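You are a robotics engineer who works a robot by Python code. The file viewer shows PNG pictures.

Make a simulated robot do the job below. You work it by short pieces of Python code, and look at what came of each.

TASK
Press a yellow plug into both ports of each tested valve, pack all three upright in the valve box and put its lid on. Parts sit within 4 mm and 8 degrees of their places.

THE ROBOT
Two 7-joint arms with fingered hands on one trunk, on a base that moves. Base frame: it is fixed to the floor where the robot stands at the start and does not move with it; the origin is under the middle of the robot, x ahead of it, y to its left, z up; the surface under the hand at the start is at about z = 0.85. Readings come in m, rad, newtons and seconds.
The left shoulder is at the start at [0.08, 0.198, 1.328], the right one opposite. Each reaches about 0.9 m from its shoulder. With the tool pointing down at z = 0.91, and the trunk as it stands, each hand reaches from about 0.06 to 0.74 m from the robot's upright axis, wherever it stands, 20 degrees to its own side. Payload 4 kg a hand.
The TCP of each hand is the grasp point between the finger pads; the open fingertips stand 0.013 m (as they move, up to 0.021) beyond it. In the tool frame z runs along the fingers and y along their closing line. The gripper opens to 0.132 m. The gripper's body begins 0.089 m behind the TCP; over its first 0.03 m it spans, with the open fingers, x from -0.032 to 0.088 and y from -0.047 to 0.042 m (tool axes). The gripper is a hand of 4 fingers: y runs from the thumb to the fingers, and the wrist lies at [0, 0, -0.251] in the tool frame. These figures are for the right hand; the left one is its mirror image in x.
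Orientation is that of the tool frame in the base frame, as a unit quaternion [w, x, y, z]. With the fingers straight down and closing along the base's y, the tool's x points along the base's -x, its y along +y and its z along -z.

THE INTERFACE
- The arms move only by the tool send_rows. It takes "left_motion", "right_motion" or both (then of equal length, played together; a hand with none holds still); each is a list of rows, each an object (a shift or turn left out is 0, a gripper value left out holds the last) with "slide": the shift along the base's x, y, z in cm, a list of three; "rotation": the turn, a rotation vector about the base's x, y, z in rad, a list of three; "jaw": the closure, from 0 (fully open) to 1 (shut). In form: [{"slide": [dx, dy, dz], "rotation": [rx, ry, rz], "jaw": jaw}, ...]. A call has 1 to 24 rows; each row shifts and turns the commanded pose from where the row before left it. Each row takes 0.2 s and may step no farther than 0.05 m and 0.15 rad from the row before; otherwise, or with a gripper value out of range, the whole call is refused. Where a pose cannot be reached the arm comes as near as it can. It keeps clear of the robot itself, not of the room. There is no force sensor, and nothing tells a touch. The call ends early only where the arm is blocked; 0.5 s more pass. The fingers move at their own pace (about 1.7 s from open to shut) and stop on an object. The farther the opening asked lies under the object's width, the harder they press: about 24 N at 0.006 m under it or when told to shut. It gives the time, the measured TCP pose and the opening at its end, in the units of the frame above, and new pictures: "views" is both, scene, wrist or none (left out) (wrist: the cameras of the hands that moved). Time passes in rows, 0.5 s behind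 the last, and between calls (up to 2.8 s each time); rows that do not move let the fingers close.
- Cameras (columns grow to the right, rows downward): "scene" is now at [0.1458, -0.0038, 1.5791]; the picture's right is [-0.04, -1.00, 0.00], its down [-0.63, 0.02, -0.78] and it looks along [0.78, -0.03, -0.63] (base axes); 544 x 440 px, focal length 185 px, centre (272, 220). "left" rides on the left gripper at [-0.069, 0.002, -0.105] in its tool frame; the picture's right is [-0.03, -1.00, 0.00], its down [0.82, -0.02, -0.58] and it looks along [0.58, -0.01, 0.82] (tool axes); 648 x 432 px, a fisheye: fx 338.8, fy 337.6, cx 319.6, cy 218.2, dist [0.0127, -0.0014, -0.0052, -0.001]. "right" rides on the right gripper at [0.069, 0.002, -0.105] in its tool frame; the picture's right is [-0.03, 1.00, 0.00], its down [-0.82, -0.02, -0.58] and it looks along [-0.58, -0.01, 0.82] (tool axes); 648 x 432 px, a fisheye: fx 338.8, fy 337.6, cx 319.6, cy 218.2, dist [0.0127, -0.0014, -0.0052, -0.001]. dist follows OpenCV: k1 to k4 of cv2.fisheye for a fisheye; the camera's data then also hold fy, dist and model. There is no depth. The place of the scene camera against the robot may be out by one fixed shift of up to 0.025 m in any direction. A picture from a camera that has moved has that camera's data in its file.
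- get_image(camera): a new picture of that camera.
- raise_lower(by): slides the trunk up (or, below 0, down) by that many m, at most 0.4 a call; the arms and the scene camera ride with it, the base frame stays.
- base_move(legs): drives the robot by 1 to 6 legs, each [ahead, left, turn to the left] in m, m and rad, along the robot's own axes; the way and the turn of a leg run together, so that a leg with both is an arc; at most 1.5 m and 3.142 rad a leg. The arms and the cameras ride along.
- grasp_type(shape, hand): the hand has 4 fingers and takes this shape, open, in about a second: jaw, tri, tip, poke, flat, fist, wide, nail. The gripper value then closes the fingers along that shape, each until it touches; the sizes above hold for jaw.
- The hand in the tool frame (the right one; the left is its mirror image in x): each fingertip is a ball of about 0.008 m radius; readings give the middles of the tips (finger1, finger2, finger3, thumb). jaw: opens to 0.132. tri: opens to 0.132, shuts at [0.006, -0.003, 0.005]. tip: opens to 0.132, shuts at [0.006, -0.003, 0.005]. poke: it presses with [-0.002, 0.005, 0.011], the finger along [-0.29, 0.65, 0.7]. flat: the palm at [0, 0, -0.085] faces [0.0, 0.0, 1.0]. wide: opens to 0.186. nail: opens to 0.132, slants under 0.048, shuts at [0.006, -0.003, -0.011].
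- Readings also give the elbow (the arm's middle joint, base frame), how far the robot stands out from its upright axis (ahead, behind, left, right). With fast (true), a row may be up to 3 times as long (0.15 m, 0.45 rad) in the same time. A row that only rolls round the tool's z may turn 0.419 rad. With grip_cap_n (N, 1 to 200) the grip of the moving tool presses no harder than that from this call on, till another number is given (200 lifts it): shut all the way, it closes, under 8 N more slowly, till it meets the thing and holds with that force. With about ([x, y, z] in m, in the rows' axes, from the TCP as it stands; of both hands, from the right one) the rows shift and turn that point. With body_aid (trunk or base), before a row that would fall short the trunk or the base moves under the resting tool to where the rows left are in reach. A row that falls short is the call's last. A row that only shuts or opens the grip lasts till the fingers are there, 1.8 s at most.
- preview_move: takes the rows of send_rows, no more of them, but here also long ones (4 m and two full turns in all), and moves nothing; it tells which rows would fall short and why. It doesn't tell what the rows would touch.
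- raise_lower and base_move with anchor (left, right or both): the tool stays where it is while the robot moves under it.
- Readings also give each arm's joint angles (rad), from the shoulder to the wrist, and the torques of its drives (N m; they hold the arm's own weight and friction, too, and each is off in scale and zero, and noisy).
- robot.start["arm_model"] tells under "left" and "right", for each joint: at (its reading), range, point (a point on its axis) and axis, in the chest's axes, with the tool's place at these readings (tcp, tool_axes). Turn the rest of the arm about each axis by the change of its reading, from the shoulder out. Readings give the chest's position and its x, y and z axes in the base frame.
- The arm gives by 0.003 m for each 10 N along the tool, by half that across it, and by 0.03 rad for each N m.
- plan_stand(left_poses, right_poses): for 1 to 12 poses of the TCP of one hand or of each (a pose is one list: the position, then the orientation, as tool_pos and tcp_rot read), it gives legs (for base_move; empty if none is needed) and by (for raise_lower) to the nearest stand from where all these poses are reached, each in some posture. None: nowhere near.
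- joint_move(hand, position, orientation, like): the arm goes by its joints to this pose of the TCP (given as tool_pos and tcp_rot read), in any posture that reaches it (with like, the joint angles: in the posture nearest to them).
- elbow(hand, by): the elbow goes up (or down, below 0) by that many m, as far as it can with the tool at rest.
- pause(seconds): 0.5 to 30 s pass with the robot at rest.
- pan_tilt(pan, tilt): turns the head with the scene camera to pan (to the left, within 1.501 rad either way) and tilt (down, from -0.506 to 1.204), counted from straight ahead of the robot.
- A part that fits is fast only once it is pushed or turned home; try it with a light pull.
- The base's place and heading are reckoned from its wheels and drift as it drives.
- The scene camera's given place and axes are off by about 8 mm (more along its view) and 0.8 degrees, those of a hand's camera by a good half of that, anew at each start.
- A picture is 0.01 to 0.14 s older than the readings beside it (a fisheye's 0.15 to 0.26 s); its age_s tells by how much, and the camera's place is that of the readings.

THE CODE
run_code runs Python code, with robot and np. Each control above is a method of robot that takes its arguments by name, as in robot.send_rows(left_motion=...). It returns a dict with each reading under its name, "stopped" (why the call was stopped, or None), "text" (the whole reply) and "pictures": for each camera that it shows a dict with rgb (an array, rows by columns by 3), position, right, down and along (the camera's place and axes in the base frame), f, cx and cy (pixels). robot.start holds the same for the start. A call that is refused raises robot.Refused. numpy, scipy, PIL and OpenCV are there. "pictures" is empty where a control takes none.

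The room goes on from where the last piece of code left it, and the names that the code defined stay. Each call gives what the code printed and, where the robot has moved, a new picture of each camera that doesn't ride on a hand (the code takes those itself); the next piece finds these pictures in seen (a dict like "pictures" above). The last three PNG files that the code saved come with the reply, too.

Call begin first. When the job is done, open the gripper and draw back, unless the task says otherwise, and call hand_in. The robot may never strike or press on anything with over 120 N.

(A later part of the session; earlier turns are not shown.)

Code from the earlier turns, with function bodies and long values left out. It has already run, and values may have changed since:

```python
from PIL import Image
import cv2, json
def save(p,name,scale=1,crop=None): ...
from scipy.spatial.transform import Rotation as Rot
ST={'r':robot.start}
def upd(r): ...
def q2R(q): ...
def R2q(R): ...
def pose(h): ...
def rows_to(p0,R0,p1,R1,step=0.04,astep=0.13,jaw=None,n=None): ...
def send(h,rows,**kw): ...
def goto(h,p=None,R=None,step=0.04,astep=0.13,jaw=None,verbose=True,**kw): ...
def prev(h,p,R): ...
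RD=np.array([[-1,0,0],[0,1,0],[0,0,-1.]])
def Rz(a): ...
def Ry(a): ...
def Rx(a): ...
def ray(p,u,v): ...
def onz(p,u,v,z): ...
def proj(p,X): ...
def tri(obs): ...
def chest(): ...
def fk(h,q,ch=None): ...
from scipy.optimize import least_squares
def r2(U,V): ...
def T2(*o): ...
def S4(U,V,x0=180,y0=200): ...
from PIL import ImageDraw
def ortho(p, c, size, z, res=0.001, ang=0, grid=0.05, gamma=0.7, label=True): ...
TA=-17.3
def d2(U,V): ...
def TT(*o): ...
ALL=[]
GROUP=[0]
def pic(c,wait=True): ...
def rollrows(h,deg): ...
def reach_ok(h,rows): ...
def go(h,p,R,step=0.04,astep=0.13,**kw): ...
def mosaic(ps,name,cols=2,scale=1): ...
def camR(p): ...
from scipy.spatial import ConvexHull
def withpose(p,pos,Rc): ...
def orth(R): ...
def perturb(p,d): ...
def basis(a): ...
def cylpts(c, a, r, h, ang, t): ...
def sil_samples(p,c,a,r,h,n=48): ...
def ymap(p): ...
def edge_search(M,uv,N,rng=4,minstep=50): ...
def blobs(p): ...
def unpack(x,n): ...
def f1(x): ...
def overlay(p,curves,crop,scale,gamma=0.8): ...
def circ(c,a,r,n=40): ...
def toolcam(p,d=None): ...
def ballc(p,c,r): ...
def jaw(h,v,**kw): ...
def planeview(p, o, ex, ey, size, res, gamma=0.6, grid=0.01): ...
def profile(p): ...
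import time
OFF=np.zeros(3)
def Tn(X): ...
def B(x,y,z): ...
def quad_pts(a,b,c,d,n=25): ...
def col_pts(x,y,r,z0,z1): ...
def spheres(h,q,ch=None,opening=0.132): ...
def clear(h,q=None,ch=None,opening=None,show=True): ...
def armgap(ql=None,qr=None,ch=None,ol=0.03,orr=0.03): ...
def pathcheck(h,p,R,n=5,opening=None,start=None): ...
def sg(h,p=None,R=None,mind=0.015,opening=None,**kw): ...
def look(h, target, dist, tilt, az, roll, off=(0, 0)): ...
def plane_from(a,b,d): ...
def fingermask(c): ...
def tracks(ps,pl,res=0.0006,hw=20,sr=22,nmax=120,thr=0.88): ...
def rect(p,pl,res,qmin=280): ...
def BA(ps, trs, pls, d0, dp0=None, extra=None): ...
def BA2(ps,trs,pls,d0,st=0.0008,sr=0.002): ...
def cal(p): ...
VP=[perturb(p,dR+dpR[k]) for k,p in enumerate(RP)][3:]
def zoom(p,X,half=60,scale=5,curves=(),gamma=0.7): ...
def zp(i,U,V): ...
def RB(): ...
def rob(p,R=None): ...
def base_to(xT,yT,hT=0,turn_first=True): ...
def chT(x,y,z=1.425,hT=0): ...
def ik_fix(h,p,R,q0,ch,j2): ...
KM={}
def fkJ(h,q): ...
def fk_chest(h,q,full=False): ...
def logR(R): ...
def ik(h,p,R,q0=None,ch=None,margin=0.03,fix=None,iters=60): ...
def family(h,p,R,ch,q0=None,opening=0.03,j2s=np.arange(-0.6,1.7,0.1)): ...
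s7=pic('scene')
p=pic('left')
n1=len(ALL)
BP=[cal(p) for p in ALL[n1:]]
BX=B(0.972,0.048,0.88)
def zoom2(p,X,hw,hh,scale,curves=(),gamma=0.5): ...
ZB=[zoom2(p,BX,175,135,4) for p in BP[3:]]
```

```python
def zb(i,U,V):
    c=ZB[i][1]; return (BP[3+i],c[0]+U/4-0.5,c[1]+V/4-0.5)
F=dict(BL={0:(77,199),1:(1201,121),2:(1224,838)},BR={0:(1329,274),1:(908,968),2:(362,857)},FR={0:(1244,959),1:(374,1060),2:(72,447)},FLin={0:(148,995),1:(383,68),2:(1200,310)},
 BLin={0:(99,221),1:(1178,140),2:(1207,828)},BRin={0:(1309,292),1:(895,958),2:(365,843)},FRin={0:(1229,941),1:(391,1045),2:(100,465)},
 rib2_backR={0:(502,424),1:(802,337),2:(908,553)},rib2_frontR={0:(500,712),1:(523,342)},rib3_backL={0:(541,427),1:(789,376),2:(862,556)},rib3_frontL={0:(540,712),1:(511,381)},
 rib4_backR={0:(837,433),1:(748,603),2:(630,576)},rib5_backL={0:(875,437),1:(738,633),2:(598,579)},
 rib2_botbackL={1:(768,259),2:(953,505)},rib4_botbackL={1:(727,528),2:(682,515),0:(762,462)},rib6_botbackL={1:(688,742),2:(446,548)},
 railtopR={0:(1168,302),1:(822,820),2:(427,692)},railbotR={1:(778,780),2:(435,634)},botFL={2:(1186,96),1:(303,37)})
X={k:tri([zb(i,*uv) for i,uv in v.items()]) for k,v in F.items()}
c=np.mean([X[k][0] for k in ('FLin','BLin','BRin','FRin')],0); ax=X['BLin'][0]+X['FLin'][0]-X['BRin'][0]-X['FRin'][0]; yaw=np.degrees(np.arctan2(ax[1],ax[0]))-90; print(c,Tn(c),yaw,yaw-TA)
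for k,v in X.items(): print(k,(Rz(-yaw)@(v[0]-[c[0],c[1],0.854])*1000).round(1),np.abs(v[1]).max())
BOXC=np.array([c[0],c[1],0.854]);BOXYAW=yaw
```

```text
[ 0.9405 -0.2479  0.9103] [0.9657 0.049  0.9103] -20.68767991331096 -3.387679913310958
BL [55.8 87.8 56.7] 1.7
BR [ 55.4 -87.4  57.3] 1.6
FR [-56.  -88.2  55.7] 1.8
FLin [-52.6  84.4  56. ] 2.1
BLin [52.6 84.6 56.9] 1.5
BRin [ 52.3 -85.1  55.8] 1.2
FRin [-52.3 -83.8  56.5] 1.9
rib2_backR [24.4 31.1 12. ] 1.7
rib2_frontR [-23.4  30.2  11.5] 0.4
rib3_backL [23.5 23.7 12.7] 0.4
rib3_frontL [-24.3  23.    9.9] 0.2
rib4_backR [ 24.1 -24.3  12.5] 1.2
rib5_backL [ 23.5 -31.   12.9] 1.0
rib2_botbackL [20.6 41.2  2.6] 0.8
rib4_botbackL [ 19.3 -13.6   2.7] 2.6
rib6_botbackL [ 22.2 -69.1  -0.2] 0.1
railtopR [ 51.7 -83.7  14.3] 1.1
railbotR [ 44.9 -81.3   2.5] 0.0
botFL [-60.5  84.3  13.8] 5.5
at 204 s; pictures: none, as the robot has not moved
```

```python
PACK=dict(stand=(0.373,0.26,-17),boxT=Tn(BOXC),yawT=BOXYAW-TA)
def unit(v): v=np.array(v,float); return v/np.linalg.norm(v)
def dirT(az,el): return Rz(TA)@np.array([np.cos(np.radians(el))*np.cos(np.radians(az)),np.cos(np.radians(el))*np.sin(np.radians(az)),np.sin(np.radians(el))])
def left_pinch(capc,a,c,tilt=30,pair=-1):
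    # a: plug axis (up), c: horizontal direction toward which the hand leans (camera side)
    t=np.radians(tilt); z=-(np.cos(t)*a+np.sin(t)*c); x=-(np.cos(t)*c-np.sin(t)*a); R=np.stack([x,np.cross(z,x),z],1)
    return np.array(capc)-R@[pair*0.018,0,0.005],R
def margin(h,q):
    lim=KM[h][7]; m=np.minimum(q-lim[:,0],lim[:,1]-q); return m
def bestik(h,p,R,ch,seeds):
    best=None
    for s in seeds:
        for mg in (0.3,0.2,0.1,0.03):
            q,e=ik(h,p,R,s,ch,mg,iters=25)
            if e<3e-4:
                if best is None or mg>best[1]: best=(q,mg)
                break
    return best
SL=[[0,0.2,0.7,1.1,2.3,2.2,0.0]]
SRp=[[-0.5,0.2,0.7,1.1,2.4,2.0,0.0]];SRn=[[-0.5,0.2,0.7,1.1,-1.5,-1.2,0.0]]
t0=time.time()
V=B(0.56,0.37,0.97)
for bx,by,hT,cz in [(0.12,0.2,10,1.36),(0.2,0.2,10,1.40)]:
    ch=chT(bx,by,cz,hT)
    for az in (40,70):
        for el in (0,-20,-40):
            zr=dirT(az,el); a=dirT(az,el+90); R=np.stack([a,np.cross(zr,a),zr],1)
            o=[bestik('right',V,R,ch,s) for s in (SRp,SRn)]
            row=[]
            for ca in range(0,360,45):
                c=-zr*np.cos(np.radians(ca))+np.cross(a,-zr)*np.sin(np.radians(ca))
                b=bestik('left',*left_pinch(V+a*0.06,a,c),ch,SL); row.append(b[1] if b else 0)
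            print(bx,cz,az,el,'R+',o[0] and o[0][1],'R-',o[1] and (o[1][1],o[1][0].round(1)),'L',row)
print(time.time()-t0)
```

```text
0.12 1.36 40 0 R+ 0.3 R- (0.3, array([-0.8, -0.8,  1.1,  1. , -2.3, -0.4, -2.2])) L [0.3, 0.03, 0, 0, 0, 0.1, 0.2, 0.3]
0.12 1.36 40 -20 R+ 0.3 R- None L [0.2, 0.03, 0, 0, 0, 0, 0.1, 0.3]
0.12 1.36 40 -40 R+ 0.2 R- (0.3, array([-0.7, -0.4,  0.5,  1.9,  0.2, -1.3,  2.1])) L [0.1, 0, 0, 0, 0, 0, 0.03, 0.2]
0.12 1.36 70 0 R+ 0.3 R- None L [0.2, 0, 0, 0, 0, 0.2, 0.3, 0.3]
0.12 1.36 70 -20 R+ 0.3 R- (0.1, array([-0.3, -0.5,  0.6,  1.6, -2.4,  1. , -2.9])) L [0.1, 0, 0, 0, 0, 0.03, 0.2, 0.3]
0.12 1.36 70 -40 R+ None R- (0.3, array([-0.4, -0.4,  0.6,  1.7,  0.9, -1.5,  1.4])) L [0.1, 0, 0, 0, 0, 0, 0, 0.2]
0.2 1.4 40 0 R+ 0.3 R- (0.3, array([-1.1, -0.8,  1. ,  1. , -1.9, -0.8, -2.3])) L [0.3, 0.03, 0, 0, 0, 0.1, 0.2, 0.3]
0.2 1.4 40 -20 R+ 0.3 R- None L [0.2, 0, 0, 0, 0, 0, 0.1, 0.3]
0.2 1.4 40 -40 R+ 0.3 R- (0.3, array([-1. , -0.5,  0.4,  1.9, -0. , -1.3,  2.4])) L [0.1, 0, 0, 0, 0, 0, 0.1, 0.2]
0.2 1.4 70 0 R+ 0.3 R- None L [0.2, 0, 0, 0, 0, 0.2, 0.3, 0.3]
0.2 1.4 70 -20 R+ 0.03 R- (0.2, array([-0.5, -0.5,  0.2,  1.9, -2.4,  0.8, -2.8])) L [0.1, 0, 0, 0, 0, 0.03, 0.1, 0.3]
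0.2 1.4 70 -40 R+ None R- (0.3, array([-0.6, -0.5,  0.5,  1.9,  0.8, -1.2,  1.4])) L [0.1, 0, 0, 0, 0, 0, 0, 0.2]
5.643270254135132
at 204 s; pictures: none, as the robot has not moved
```

```python
def simpath(h,q,ch,wps,n=8,mg=0.02):
    p0,R0=fk(h,q,ch); worst=0; out=[]
    for p,R in wps:
        rv=logR(R@R0.T)
        for t in np.linspace(0,1,n+1)[1:]:
            q,e=ik(h,p0+(p-p0)*t,Rot.from_rotvec(rv*t).as_matrix()@R0,q,ch,mg,iters=15); worst=max(worst,e)
        p0,R0=p,R; out.append((q.round(2),round(worst*1000,1)))
    return out
for bx,by,hT,cz in [(0.12,0.22,10,1.36),(0.2,0.22,10,1.38),(0.25,0.22,10,1.34)]:
    ch=chT(bx,by,cz,hT)
    Rp=Rz(TA)@RD@Rz(180)
    qp=bestik('right',B(0.57,0.365,0.875),Rp,ch,[[-0.6,0.3,0.6,0.9,2.3,2.2,-2.0]])
    print(bx,cz,'pick',qp and qp[0].round(2), qp and clear('right',qp[0],ch,0.05,False)['sheet1'])
    for az in (20,35,50):
        for el in (0,-15):
            zr=dirT(az,el); a=dirT(az,el+90); R=np.stack([a,np.cross(zr,a),zr],1)
            o=simpath('right',qp[0],ch,[(B(0.56,0.37,0.97),Rp),(V,R)])[-1]
            c=unit(np.cross(a,zr)); 
            b=bestik('left',*left_pinch(V+a*0.05,a,unit(c*0.7-zr*0.7)),ch,SL)
            print('  ',az,el,o,'L',b and (b[1],armgap(b[0],o[0],ch)))
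```

```text
0.12 1.36 pick [-0.59  0.15  0.59  1.06  2.33  2.25 -1.61] (0.119, 'fore')
   20 0 (array([-1.04, -0.32,  0.18,  1.63,  1.24,  1.01, -0.17]), np.float64(0.0)) L (0.3, (0.017, 'finger', 'finger'))
   20 -15 (array([-1.01, -0.4 ,  0.33,  1.75,  1.72,  1.07, -0.65]), np.float64(0.0)) L (0.3, (0.018, 'finger', 'finger'))
   35 0 (array([-0.82, -0.33, -0.02,  1.84,  1.25,  0.45,  0.11]), np.float64(0.0)) L (0.3, (0.013, 'finger', 'finger'))
   35 -15 (array([-0.8 , -0.47,  0.27,  1.88,  2.21,  0.6 , -0.92]), np.float64(0.0)) L (0.3, (0.011, 'finger', 'finger'))
   50 0 (array([-0.52, -0.96,  1.26,  0.9 ,  2.8 , -0.47, -1.02]), np.float64(0.0)) L (0.3, (0.014, 'finger', 'finger'))
   50 -15 (array([-0.67, -0.14, -0.43,  2.26,  2.84,  0.44, -1.51]), np.float64(21.0)) L (0.3, (0.011, 'finger', 'finger'))
0.2 1.38 pick [-0.73 -0.06  0.63  1.23  2.32  2.27 -1.49] (0.102, 'fore')
   20 0 (array([-1.35, -0.38,  0.23,  1.56,  1.11,  1.39, -0.23]), np.float64(0.0)) L (0.3, (0.016, 'finger', 'finger'))
   20 -15 (array([-1.32, -0.46,  0.35,  1.72,  1.48,  1.38, -0.55]), np.float64(0.0)) L (0.3, (0.014, 'finger', 'finger'))
   35 0 (array([-1.17, -0.46,  0.08,  1.76,  1.15,  0.88,  0.03]), np.float64(0.0)) L (0.3, (0.019, 'finger', 'finger'))
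   35 -15 (array([-1.14, -0.56,  0.24,  1.9 ,  1.75,  0.88, -0.54]), np.float64(0.0)) L (0.3, (0.016, 'finger', 'finger'))
   50 0 (array([-0.84, -0.39, -0.21,  1.97,  0.54,  0.28,  0.9 ]), np.float64(0.0)) L (0.3, (0.014, 'finger', 'finger'))
   50 -15 (array([-0.83, -0.62,  0.21,  1.97,  2.58,  0.32, -1.15]), np.float64(0.0)) L (0.3, (0.011, 'finger', 'finger'))
0.25 1.34 pick [-0.83 -0.21  0.79  1.34  2.17  2.48 -1.54] (0.075, 'elbow')
   20 0 (array([-1.55, -0.46,  0.36,  1.63,  1.07,  1.65, -0.45]), np.float64(0.0)) L (0.2, (0.014, 'finger', 'finger'))
   20 -15 (array([-1.52, -0.53,  0.48,  1.77,  1.37,  1.67, -0.71]), np.float64(0.0)) L (0.2, (0.016, 'finger', 'finger'))
   35 0 (array([-1.44, -0.56,  0.19,  1.86,  1.2 ,  1.18, -0.24]), np.float64(0.0)) L (0.2, (0.017, 'finger', 'finger'))
   35 -15 (array([-1.4 , -0.63,  0.32,  2.  ,  1.63,  1.21, -0.65]), np.float64(0.0)) L (0.2, (0.016, 'finger', 'finger'))
   50 0 (array([-1.14, -0.57, -0.02,  2.06,  1.2 ,  0.52,  0.13]), np.float64(0.0)) L (0.3, (0.009, 'finger', 'finger'))
   50 -15 (array([-1.11, -0.69,  0.19,  2.15,  2.12,  0.62, -0.82]), np.float64(0.0)) L (0.2, (0.015, 'finger', 'finger'))
at 204 s; pictures: none, as the robot has not moved
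```

```python
def cylv(c0,c1,r,n=20):
    c0=np.array(c0,float);c1=np.array(c1,float);e1,e2,a=basis(c1-c0);an=np.arange(n)*2*np.pi/n
    ring=r*(np.cos(an)[:,None]*e1+np.sin(an)[:,None]*e2); return np.vstack([c0+ring,c1+ring])
def boxv(lo,hi): return np.array([[x,y,z] for x in (lo[0],hi[0]) for y in (lo[1],hi[1]) for z in (lo[2],hi[2])],float)
# valve frame: origin on the port axis, x along it, z toward the stem
hexr=np.array([[0,0.015*np.sin(a),0.015*np.cos(a)] for a in np.arange(6)*np.pi/3])
VPARTS=[boxv((-.025,-.013,-.0155),(.025,.013,.0155)),np.vstack([hexr+[0.030,0,0],hexr-[0.030,0,0]]),cylv((-.036,0,0),(.036,0,0),.0085),cylv((0,0,0),(0,0,.0273),.0085),cylv((0,0,0),(0,0,.0362),.004)]
def plugpart(s,gap=0.0): return cylv((s*(.036+gap),0,0),(s*(.0445+gap),0,0),.0105,28)
def chroma(p):
    if 'CH' not in p:
        a=cv2.GaussianBlur(p['rgb'].astype(np.float32),(0,0),0.6); p['CH']=(a[...,0]-a[...,2])/(a[...,0]+a[...,2]+20)*300
    return p['CH']
def sil_union(p,parts,X,R,use=None,step=2.0):
    uv=[proj(p,v@R.T+X) for v in parts]; hull=[ConvexHull(u) for u in uv]; P=[];N=[];I=[]
    for k,(v,u,hh) in enumerate(zip(parts,uv,hull)):
        if use is not None and k not in use: continue
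        hv=hh.vertices
        for i,j in zip(hv,np.roll(hv,-1)):
            d=u[j]-u[i];L=np.linalg.norm(d)
            if L<1e-6: continue
            m=max(1,int(L/step))
            for t in (np.arange(m)+.5)/m: P.append(v[i]+(v[j]-v[i])*t);N.append([d[1]/L,-d[0]/L]);I.append(k)
    P=np.array(P);N=np.array(N);I=np.array(I);U=proj(p,P@R.T+X);ok=np.ones(len(P),bool)
    for k,hh in enumerate(hull):
        inside=((U+N*1.5)@hh.equations[:,:2].T+hh.equations[:,2]).max(1)<0.3
        ok&=~(inside&(I!=k))
    return P[ok],N[ok],U[ok]
def fitsil(ps,parts,X,R,dof=(0,1,5),use=None,mapf=chroma,minstep=35,rngs=(8,6,4,3,2.5,2.5),masks=None,prior=None,verbose=True):
    X=np.array(X,float);R=np.array(R);dof=list(dof)
    for rng in rngs:
        obs=[]
        for k,p in enumerate(ps):
            P,N,U=sil_union(p,parts,X,R,use); e=edge_search(mapf(p),U,N,rng=rng,minstep=minstep); ok=~np.isnan(e)
            if masks is not None and masks[k] is not None:
                ui=np.clip(U.round().astype(int),0,[647,431]); ok&=masks[k][ui[:,1],ui[:,0]]==0
            obs.append((p,P[ok],N[ok],U[ok]+N[ok]*e[ok,None]))
        def ap(x):
            d=np.zeros(6);d[dof]=x[:-1]; return X+d[:3],Rot.from_rotvec(d[3:]).as_matrix()@R
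        def f(x):
            X2,R2=ap(x); r=np.concatenate([((proj(p,P@R2.T+X2)-U)*N).sum(1)+x[-1] for p,P,N,U in obs if len(P)]+[[3*x[-1]]])
            return r if prior is None else np.r_[r,prior(X2,R2)]
        s=least_squares(f,np.zeros(len(dof)+1),loss='cauchy',f_scale=max(0.6,rng/5),x_scale=[0.001 if i<3 else 0.02 for i in dof]+[1]); X,R=ap(s.x)
    if verbose: print('fit n',[len(o[1]) for o in obs],'med',np.median(np.abs(s.fun)).round(2),'bias',s.x[-1].round(2))
    return X,R
def wire(parts,X,R,p,col='red'):
    P,N,U=sil_union(p,parts,X,R,step=3); return [(x[None],col) for x in P@R.T+X]
def show(p,parts,X,R,half=70,scale=5,extra=(),gamma=0.6):
    u,v=proj(p,X)[0].round().astype(int); crop=(int(u-half),int(v-half),int(u+half),int(v+half))
    im=Image.fromarray(overlay(p,list(extra),crop,scale,gamma)); dr=ImageDraw.Draw(im)
    if parts:
        for u in (sil_union(p,parts,X,R,step=2)[2]+0.5-crop[:2])*scale: dr.ellipse([u[0]-1,u[1]-1,u[0]+1,u[1]+1],fill='red')
    return np.array(im)
def yawT(R): return (np.degrees(np.arctan2(R[1,0],R[0,0]))-TA)
X,R=fitsil(VP[:6],VPARTS,[0.5619,-0.5018,0.8693],Rz(-148.3),dof=(0,1,2,5),use=(0,1,2,3)); print(X,yawT(R))
mosaic([show(p,VPARTS,X,R,64,4) for p in VP[:6]],'a.png',cols=3)
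VRpose=(np.array(X)@Rz(TA),yawT(R))
sg('left',B(0.93,0.12,1.02),Rz(TA-30)@Ry(-20)@RD@Rz(-160))
sg('left',B(0.95,0.31,0.99),Rz(TA-15)@Ry(-10)@RD@Rz(-135))
p=cal(pic('left')); save(p,'b.png',2)
```

```text
fit n [99, 128, 139, 103, 112, 118] med 0.57 bias 0.51
[ 0.5627 -0.5019  0.8696] -131.05576752877914
left at [ 0.9273 -0.168   1.0217] err mm [-0.2568  1.5002  1.7   ] ang 0.29 open 0.1319 t 205.6
left {'sheet1': (0.071, 'elbow')}
left at [1.0023 0.007  0.9854] err mm [-0.8533  1.0431 -4.6   ] ang 0.62 open 0.1319 t 207.1
left {'orange': (0.047, 'finger'), 'fence': (0.078, 'upper'), 'wall': (0.06, 'finger')}
at 208 s; pictures: scene, a.png, b.png
```

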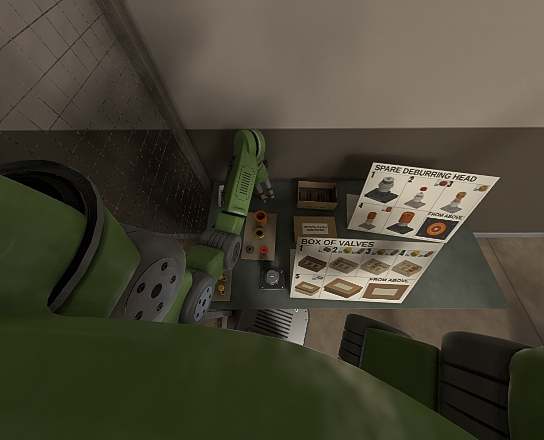

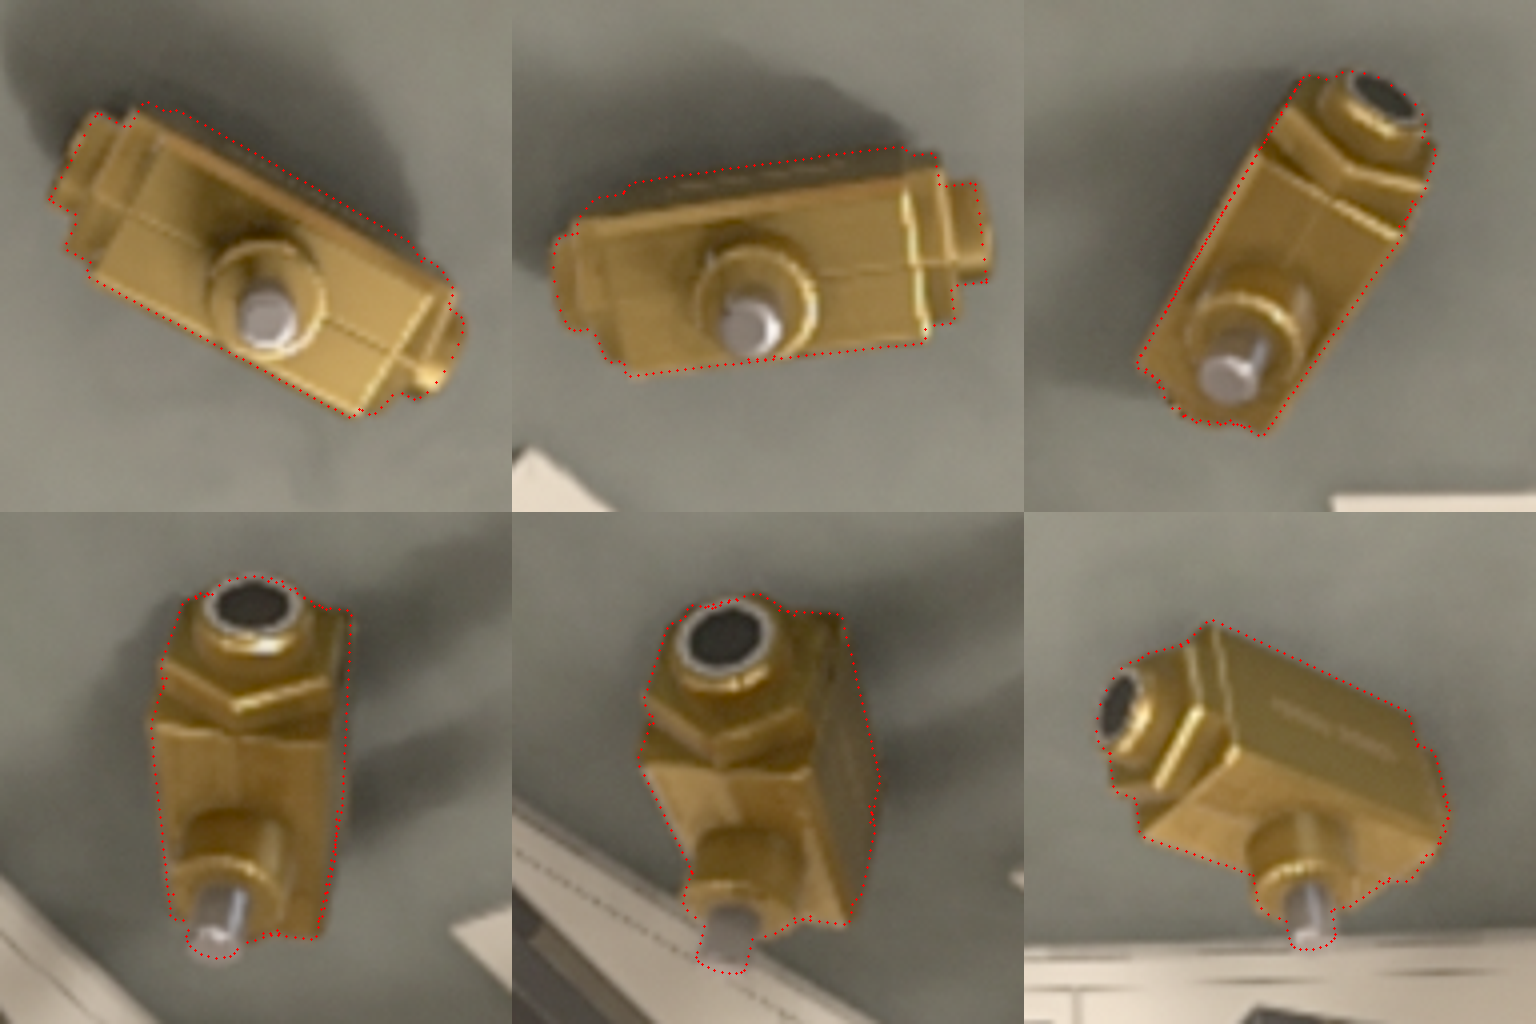

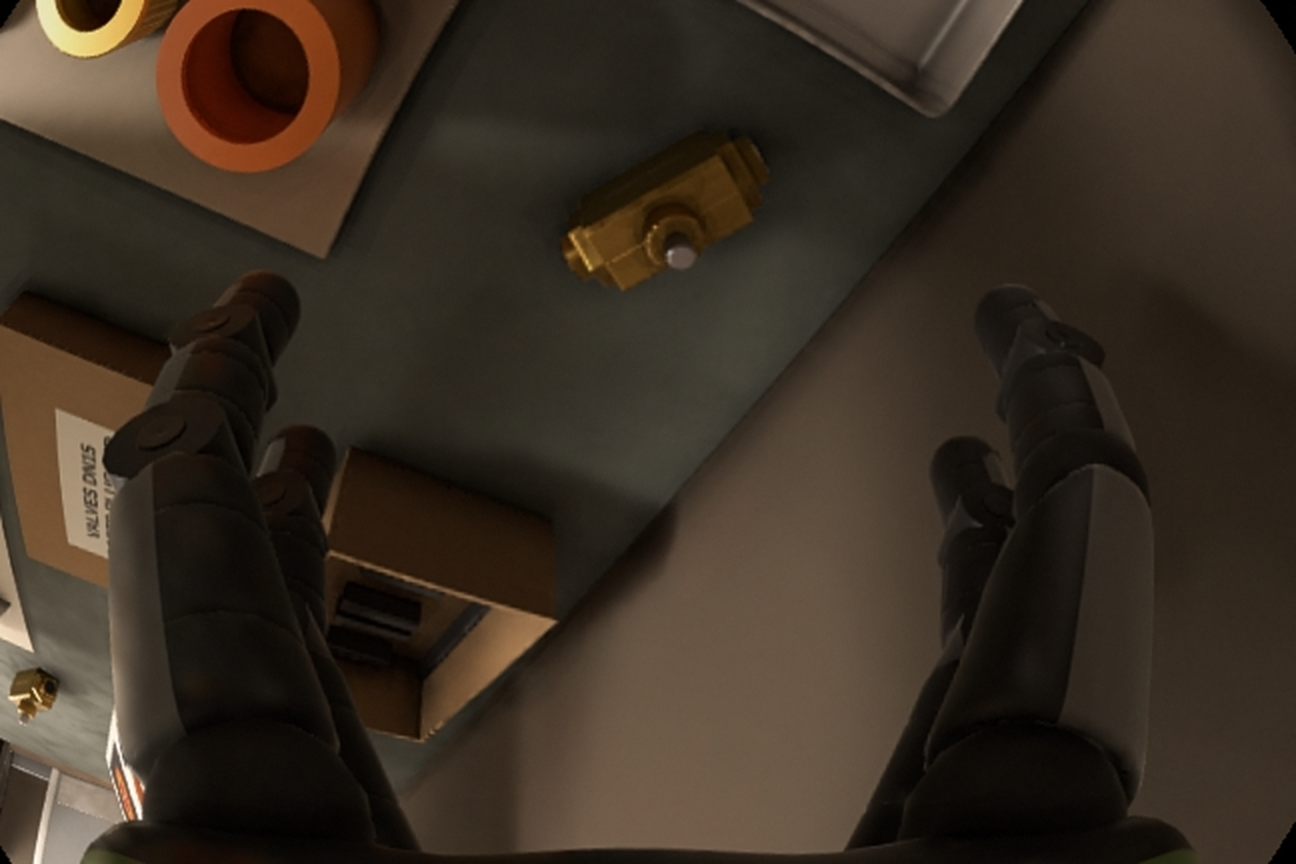

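```python
ZV=0.8685
a=onz(p,*d2(570,255),ZV);b=onz(p,*d2(762,160),ZV); y0=np.degrees(np.arctan2(*(b-a)[[1,0]]))
pM1=p
X,R=fitsil([p],VPARTS,(a+b)/2,Rz(y0),use=(0,1,2,3)); print(Tn(X),yawT(R))
yw=yawT(R)
def Rdown(h,camaz):
    # tool straight down, camera side toward T azimuth camaz
    return Rz(TA+camaz)@RD if h=='left' else Rz(TA+camaz+180)@RD
jaw('left',0.5)
sg('left',X+[0,0,0.075],Rdown('left',yw))
pM2=cal(pic('left'))
X,R=fitsil([pM1,pM2],VPARTS,X,R,dof=(0,1,2,5),use=(0,1,2,3)); print(Tn(X),yawT(R))
mosaic([show(q,VPARTS,X,R,90,3.5) for q in (pM1,pM2)],'a.png'); save(pM2,'b.png',1.5); print(ST['r']['left_joint angles'])
```

```text
fit n [142] med 0.16 bias -0.33
[0.9756 0.313  0.8685] 62.15027489131859
left jaw 0.5 open 0.0658 [[-0.0184, 0.0407, 0.0052], [0.0184, 0.0399, 0.0051], [0.018, -0.0413, 0.0044], [-0.0187, -0.0405, 0.0055]]
left at [1.0301 0.0025 0.9469] err mm [1.5782 1.2842 3.4   ] ang 0.8 open 0.0658 t 211.9
left {'orange': (0.056, 'finger'), 'wall': (0.052, 'finger')}
fit n [130, 172] med 0.66 bias 1.28
[0.9779 0.3109 0.8638] 61.92895715959689
[0.066, 0.173, 0.661, 0.935, 2.349, 2.218, -1.049]
at 212 s; pictures: scene, a.png, b.png
```

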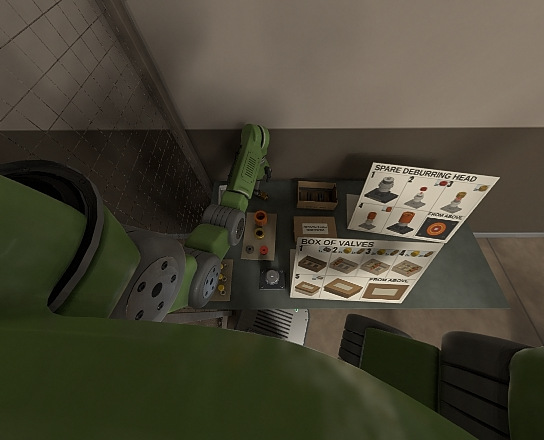

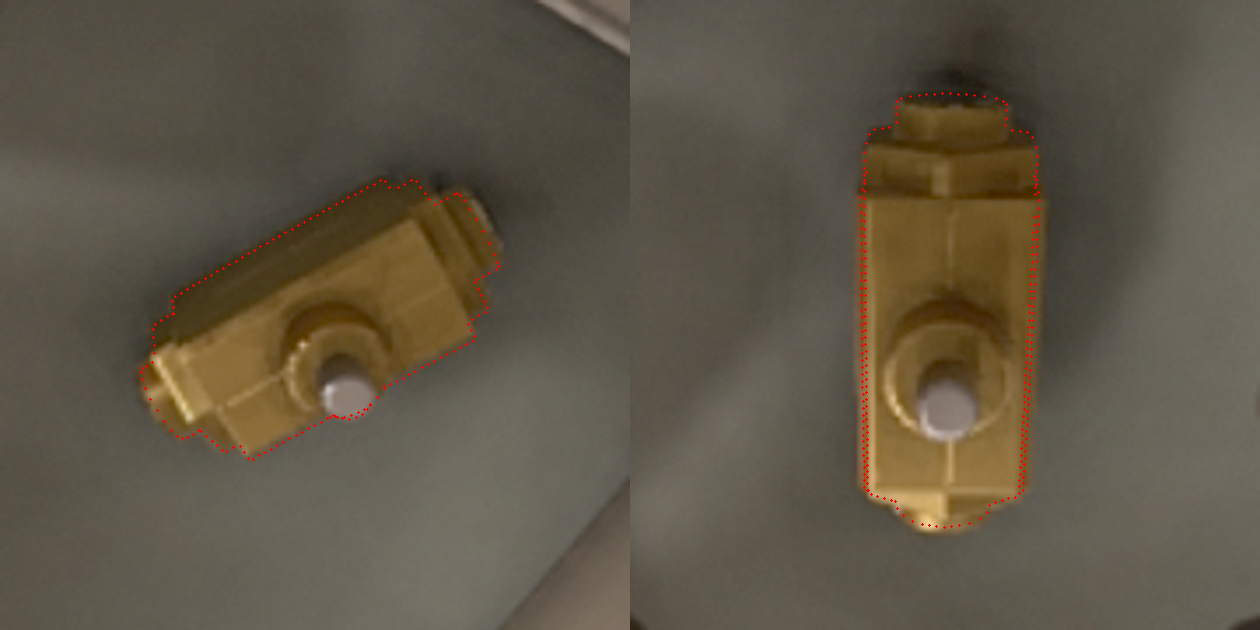

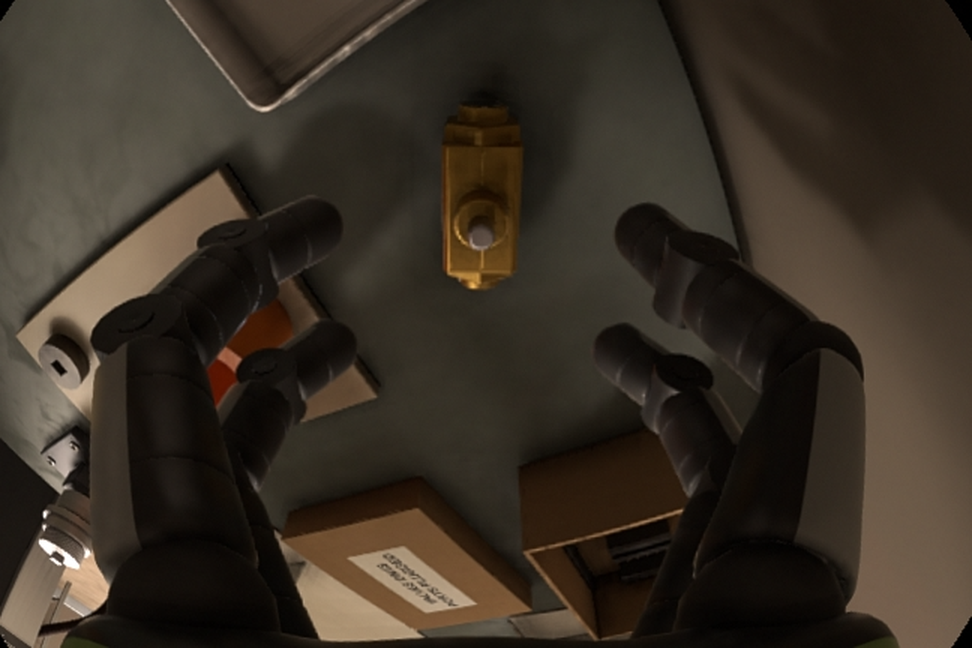

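```python
def pic(c,wait=1.0):
    if wait: upd(robot.pause(seconds=wait))
    p=dict(robot.get_image(camera=c)['pictures'][c])
    p['cam']=c;p['group']=GROUP[0];p['r']=ST['r']
    if c!='scene': p['tp'],p['tR']=pose(c)
    ALL.append(p); p['id']=len(ALL)-1
    return p
pM3=cal(pic('left'))
print(pM2['position'],pM3['position'],pM2['tp'],pM3['tp'])
for q in (pM1,pM2,pM3):
    X1,R1=fitsil([q],VPARTS,[X[0],X[1],ZV],R,use=(0,1,2,3)); print(Tn(X1),yawT(R1))
    X2,R2=fitsil([q],VPARTS,X1,R1,dof=(0,1,2,5),use=(0,1,2,3)); print('  free z',Tn(X2),yawT(R2))
for q in ALL[-12:]: print(q['id'],(q['tR'].T@(q['position']-q['tp'])*1000).round(1),q['r']['chest position'])
```

```text
[1.0789 0.0479 1.0497] [1.0788 0.048  1.0498] [1.0302 0.0024 0.947 ] [1.0301 0.0025 0.9471]
fit n [142] med 0.16 bias -0.33
[0.9756 0.313  0.8685] 62.14848589876982
fit n [142] med 0.17 bias -0.34
  free z [0.9756 0.313  0.8686] 62.15178494540969
fit n [214] med 0.56 bias 1.02
[0.9785 0.312  0.8685] 61.58863880461267
fit n [35] med 0.3 bias 0.1
  free z [0.9772 0.3071 0.8557] 63.16939370148498
fit n [221] med 0.66 bias 1.1
[0.9779 0.311  0.8685] 61.60518365786044
fit n [94] med 0.41 bias 2.68
  free z [0.9742 0.3052 0.8501] 61.478795107921144
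42 [ -68.9    0.3 -103. ] [0.3606, 0.148, 1.4246]
Traceback (most recent call last):
  File "code57", line 13, in <module>
    for q in ALL[-12:]: print(q['id'],(q['tR'].T@(q['position']-q['tp'])*1000).round(1),q['r']['chest position'])
                                       ~^^^^^^
KeyError: 'tR'
at 213 s; pictures: scene
```

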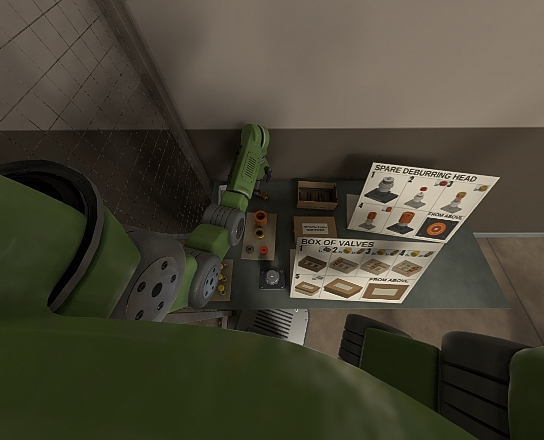

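```python
XM=B(0.977,0.312,ZV); RM=Rdown('left',62)
sg('left',XM+[0,0,0.04],RM)
goto('left',XM+[0,0,0.007],RM,step=0.012)
p1=cal(pic('left',0.5))
r=jaw('left',1.0); p2=cal(pic('left',0.5)); print(p2['r']['left_opening'],p2['r']['left_fingertips'],p2['r']['left_joint torques'])
goto('left',XM+[0,0,0.06],RM,step=0.012)
p3=cal(pic('left')); print(p3['r']['left_opening'],p3['r']['left_joint torques'])
mosaic([p1,p2,p3],'a.png')
```

```text
left at [ 1.0283 -0.0012  0.9092] err mm [-1.2266 -1.0373  0.7   ] ang 0.31 open 0.0658 t 214.2
left {'orange': (0.049, 'finger'), 'wall': (0.052, 'finger')}
left at [1.0305 0.0012 0.874 ] err mm [ 0.9734  1.3627 -1.5   ] ang 0.22 open 0.0658 t 215.3
left jaw 1.0 open 0.0246 [[-0.0178, 0.0184, 0.0047], [0.0178, 0.0193, 0.0047], [0.0183, -0.0179, 0.0045], [-0.0182, -0.0184, 0.004]]
0.0246 [[-0.0178, 0.0184, 0.0047], [0.0178, 0.0193, 0.0047], [0.0183, -0.0179, 0.0045], [-0.0182, -0.0184, 0.004]] [-0.36, 17.43, 13.85, 7.08, -0.03, -0.01, 0.01]
left at [ 1.0284 -0.002   0.9276] err mm [-1.1266 -1.8373 -0.9   ] ang 0.22 open 0.0246 t 221.1
0.0246 [-0.48, 16.82, 14.37, 7.17, -0.04, -0.02, 0.01]
at 222 s; pictures: scene, a.png
```

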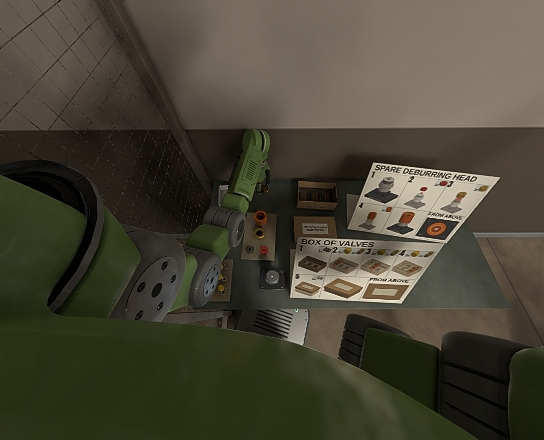

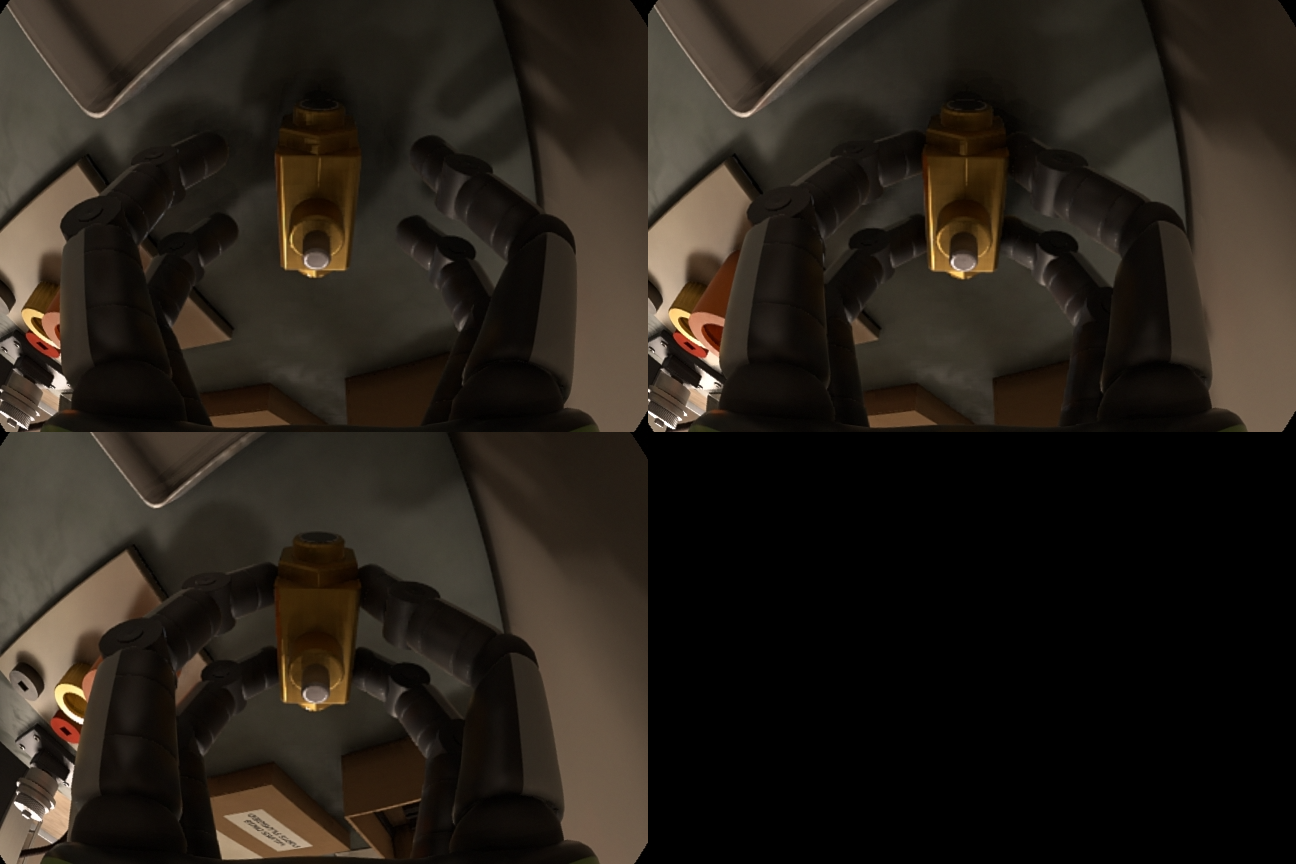

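```python
def stand(): 
    o=Tn(RB()[0]); return o[0],o[1],np.degrees(ST['r']['robot x, y, heading'][2])-TA
def basecheck(wps):
    cur=np.array(stand()); cz=ST['r']['chest position'][2]; worst={}
    for w in wps:
        for t in np.linspace(0,1,7)[1:]:
            s=cur+(np.array(w)-cur)*t
            for h in ('left','right'):
                for k,v in clear(h,ch=chT(s[0],s[1],cz,s[2]),show=False).items():
                    if (h,k) not in worst or v[0]<worst[(h,k)][0]: worst[(h,k)]=v
        cur=np.array(w)
    print({k:v for k,v in worst.items() if v[0]<0.07}); return min(v[0] for v in worst.values())
def base_path(wps,mind=0.025):
    # each waypoint differs either in place or in heading
    if basecheck(wps)<mind: print('BASE NOT MOVED'); return None
    cur=np.array(stand()); legs=[]
    for w in wps:
        d=Rz(-cur[2])[:2,:2]@(np.array(w[:2])-cur[:2]); dth=np.radians(w[2]-cur[2])
        if np.hypot(*d)>0.008: legs.append([float(d[0]),float(d[1]),0.]); cur[:2]=w[:2]
        if abs(dth)>0.015: legs.append([0.,0.,float(dth)]); cur[2]=w[2]
    r=upd(robot.base_move(legs=legs)); GROUP[0]+=1; print('stand',np.round(stand(),3),'t',r['t']); return r
sg('left',XM+[0,0,0.14],RM)
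sg('left',B(0.85,0.27,1.03),Rdown('left',30))
base_path([(0.25,0.22,-17),(0.25,0.22,-5),(0.12,0.22,-5),(0.12,0.22,8)])
upd(robot.pan_tilt(pan=0.1,tilt=0.95)); p=cal(pic('left')); save(p,'a.png',2); print(Tn(pose('left')[0]))
```

```text
left at [ 1.0295 -0.0009  1.0091] err mm [-0.0266 -0.7373  0.6   ] ang 0.5 open 0.0246 t 223.1
left {'wall': (0.055, 'wrist')}
left at [ 0.8983 -0.0022  1.0311] err mm [2.5178 0.296  1.1   ] ang 0.37 open 0.0 t 224.7
left {'fence': (0.054, 'upper')}
{('left', 'sheet1'): (0.059, 'palm'), ('left', 'head'): (0.066, 'finger'), ('left', 'fence'): (0.058, 'upper')}
stand [0.118 0.216 7.903] t 229.1
[0.5481 0.4311 1.0307]
at 231 s; pictures: scene, a.png
```

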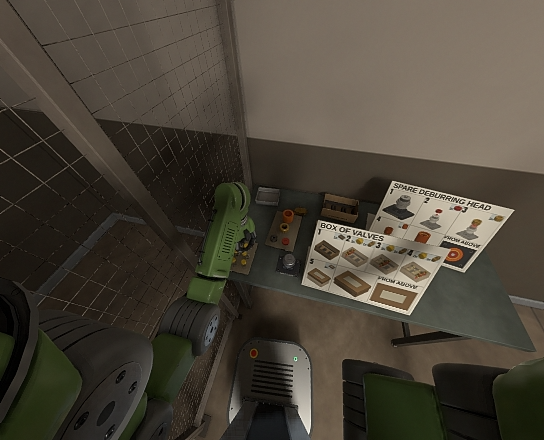

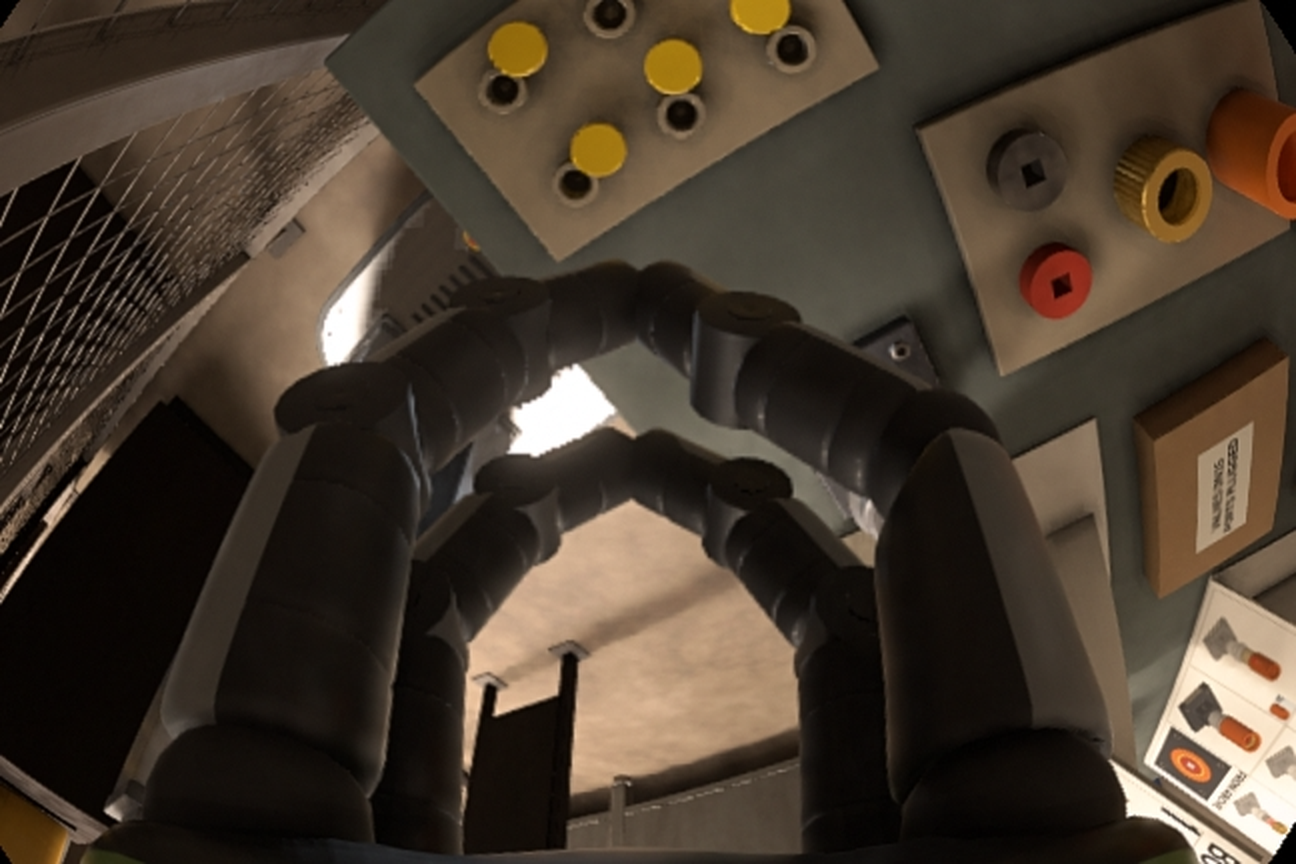

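```python
s8=pic('scene',0.5); save(s8,'a.png',7,(230,165,390,295))
save(p3,'b.png',4,(200,60,440,300))
for q in (p2,p3):
    tc=toolcam(q); Xh,Rh=fitsil([tc],VPARTS,[0,0,0.006],np.diag([1.,-1,-1]),dof=(0,1,2,3,4,5),use=(0,1,2,3),prior=lambda X,R:np.r_[logR(R@np.diag([1.,-1,-1]))/0.05,(X[2]-0.006)/0.002]); print(Xh,np.degrees(logR(Rh@np.diag([1.,-1,-1]))))
```

```text
fit n [205] med 0.33 bias 0.2
[0.0016 0.0005 0.0057] [-0.9529 -0.163   0.5657]
fit n [189] med 0.32 bias 0.44
[0.002  0.0004 0.0062] [-0.3409 -0.2472  0.2413]
at 232 s; pictures: scene, a.png, b.png
```

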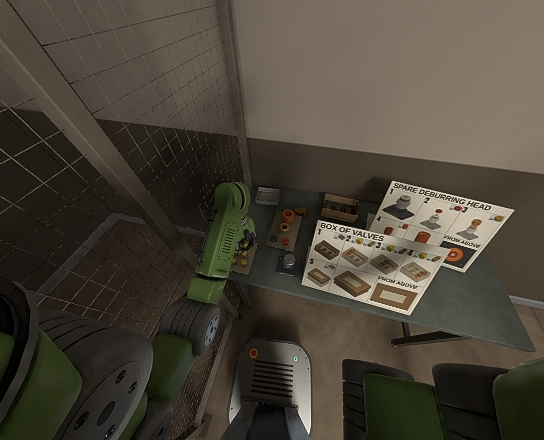

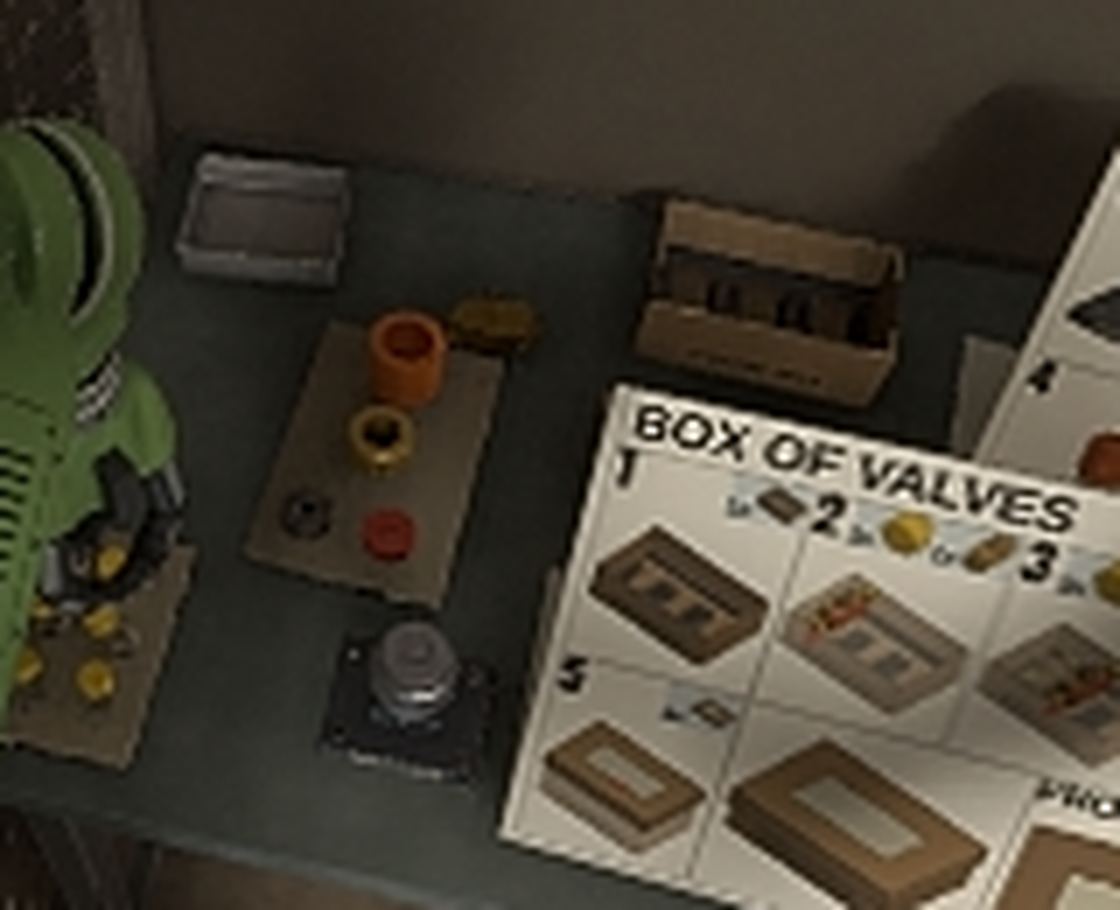

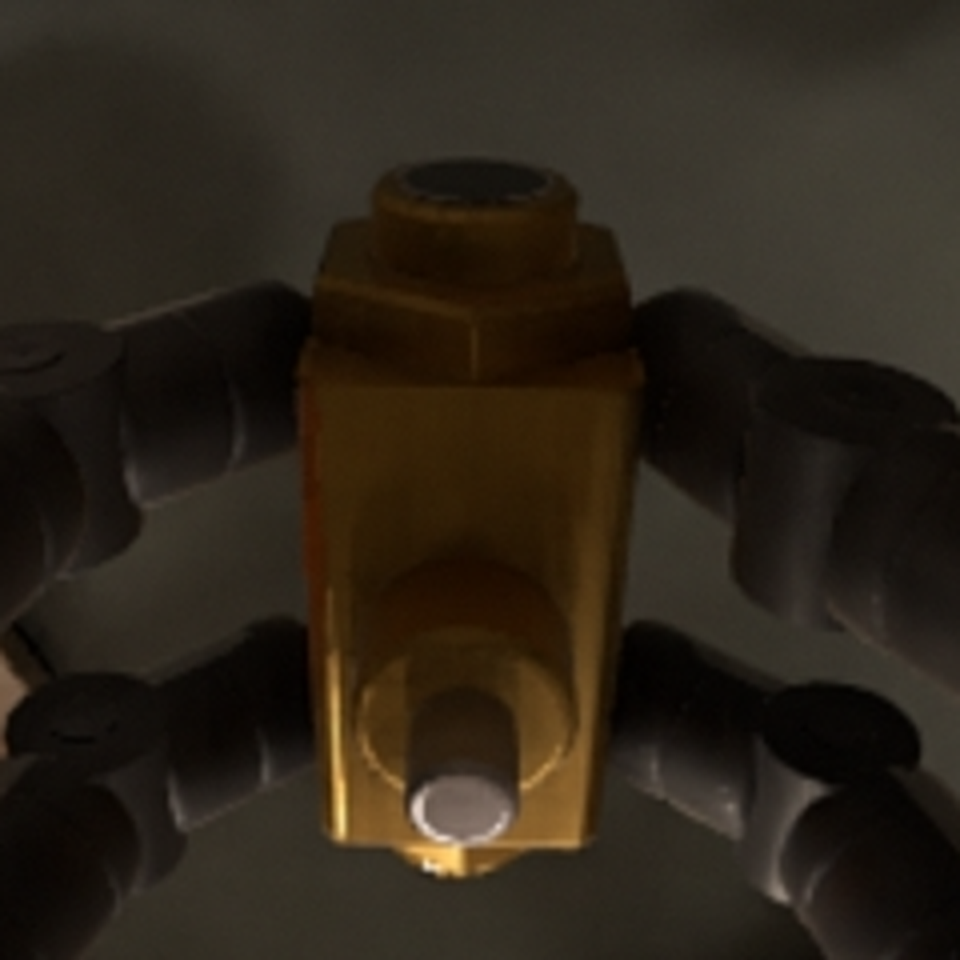

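```python
jaw('left',0.4)
base_path([(0.12,0.22,-5),(0.25,0.22,-5),(0.25,0.22,-17),(0.34,0.245,-17)])
sg('left',B(0.92,0.27,1.03),Rz(TA-15)@Ry(-15)@RD@Rz(-30))
pa=cal(pic('left')); save(pa,'a.png',2)
```

```text
left jaw 0.4 open 0.0783 [[-0.0183, 0.0473, 0.0047], [0.0181, 0.0482, 0.0056], [0.0177, -0.0466, 0.0049], [-0.0179, -0.0472, 0.0053]]
{('left', 'sheet1'): (0.06, 'palm'), ('left', 'head'): (0.063, 'finger'), ('left', 'fence'): (0.067, 'upper')}
stand [  0.343   0.247 -16.333] t 237.2
left at [ 0.9593 -0.0234  1.0314] err mm [-3.3155 -0.0877  1.4   ] ang 0.29 open 0.0784 t 239.0
left {}
at 240 s; pictures: scene, a.png
```

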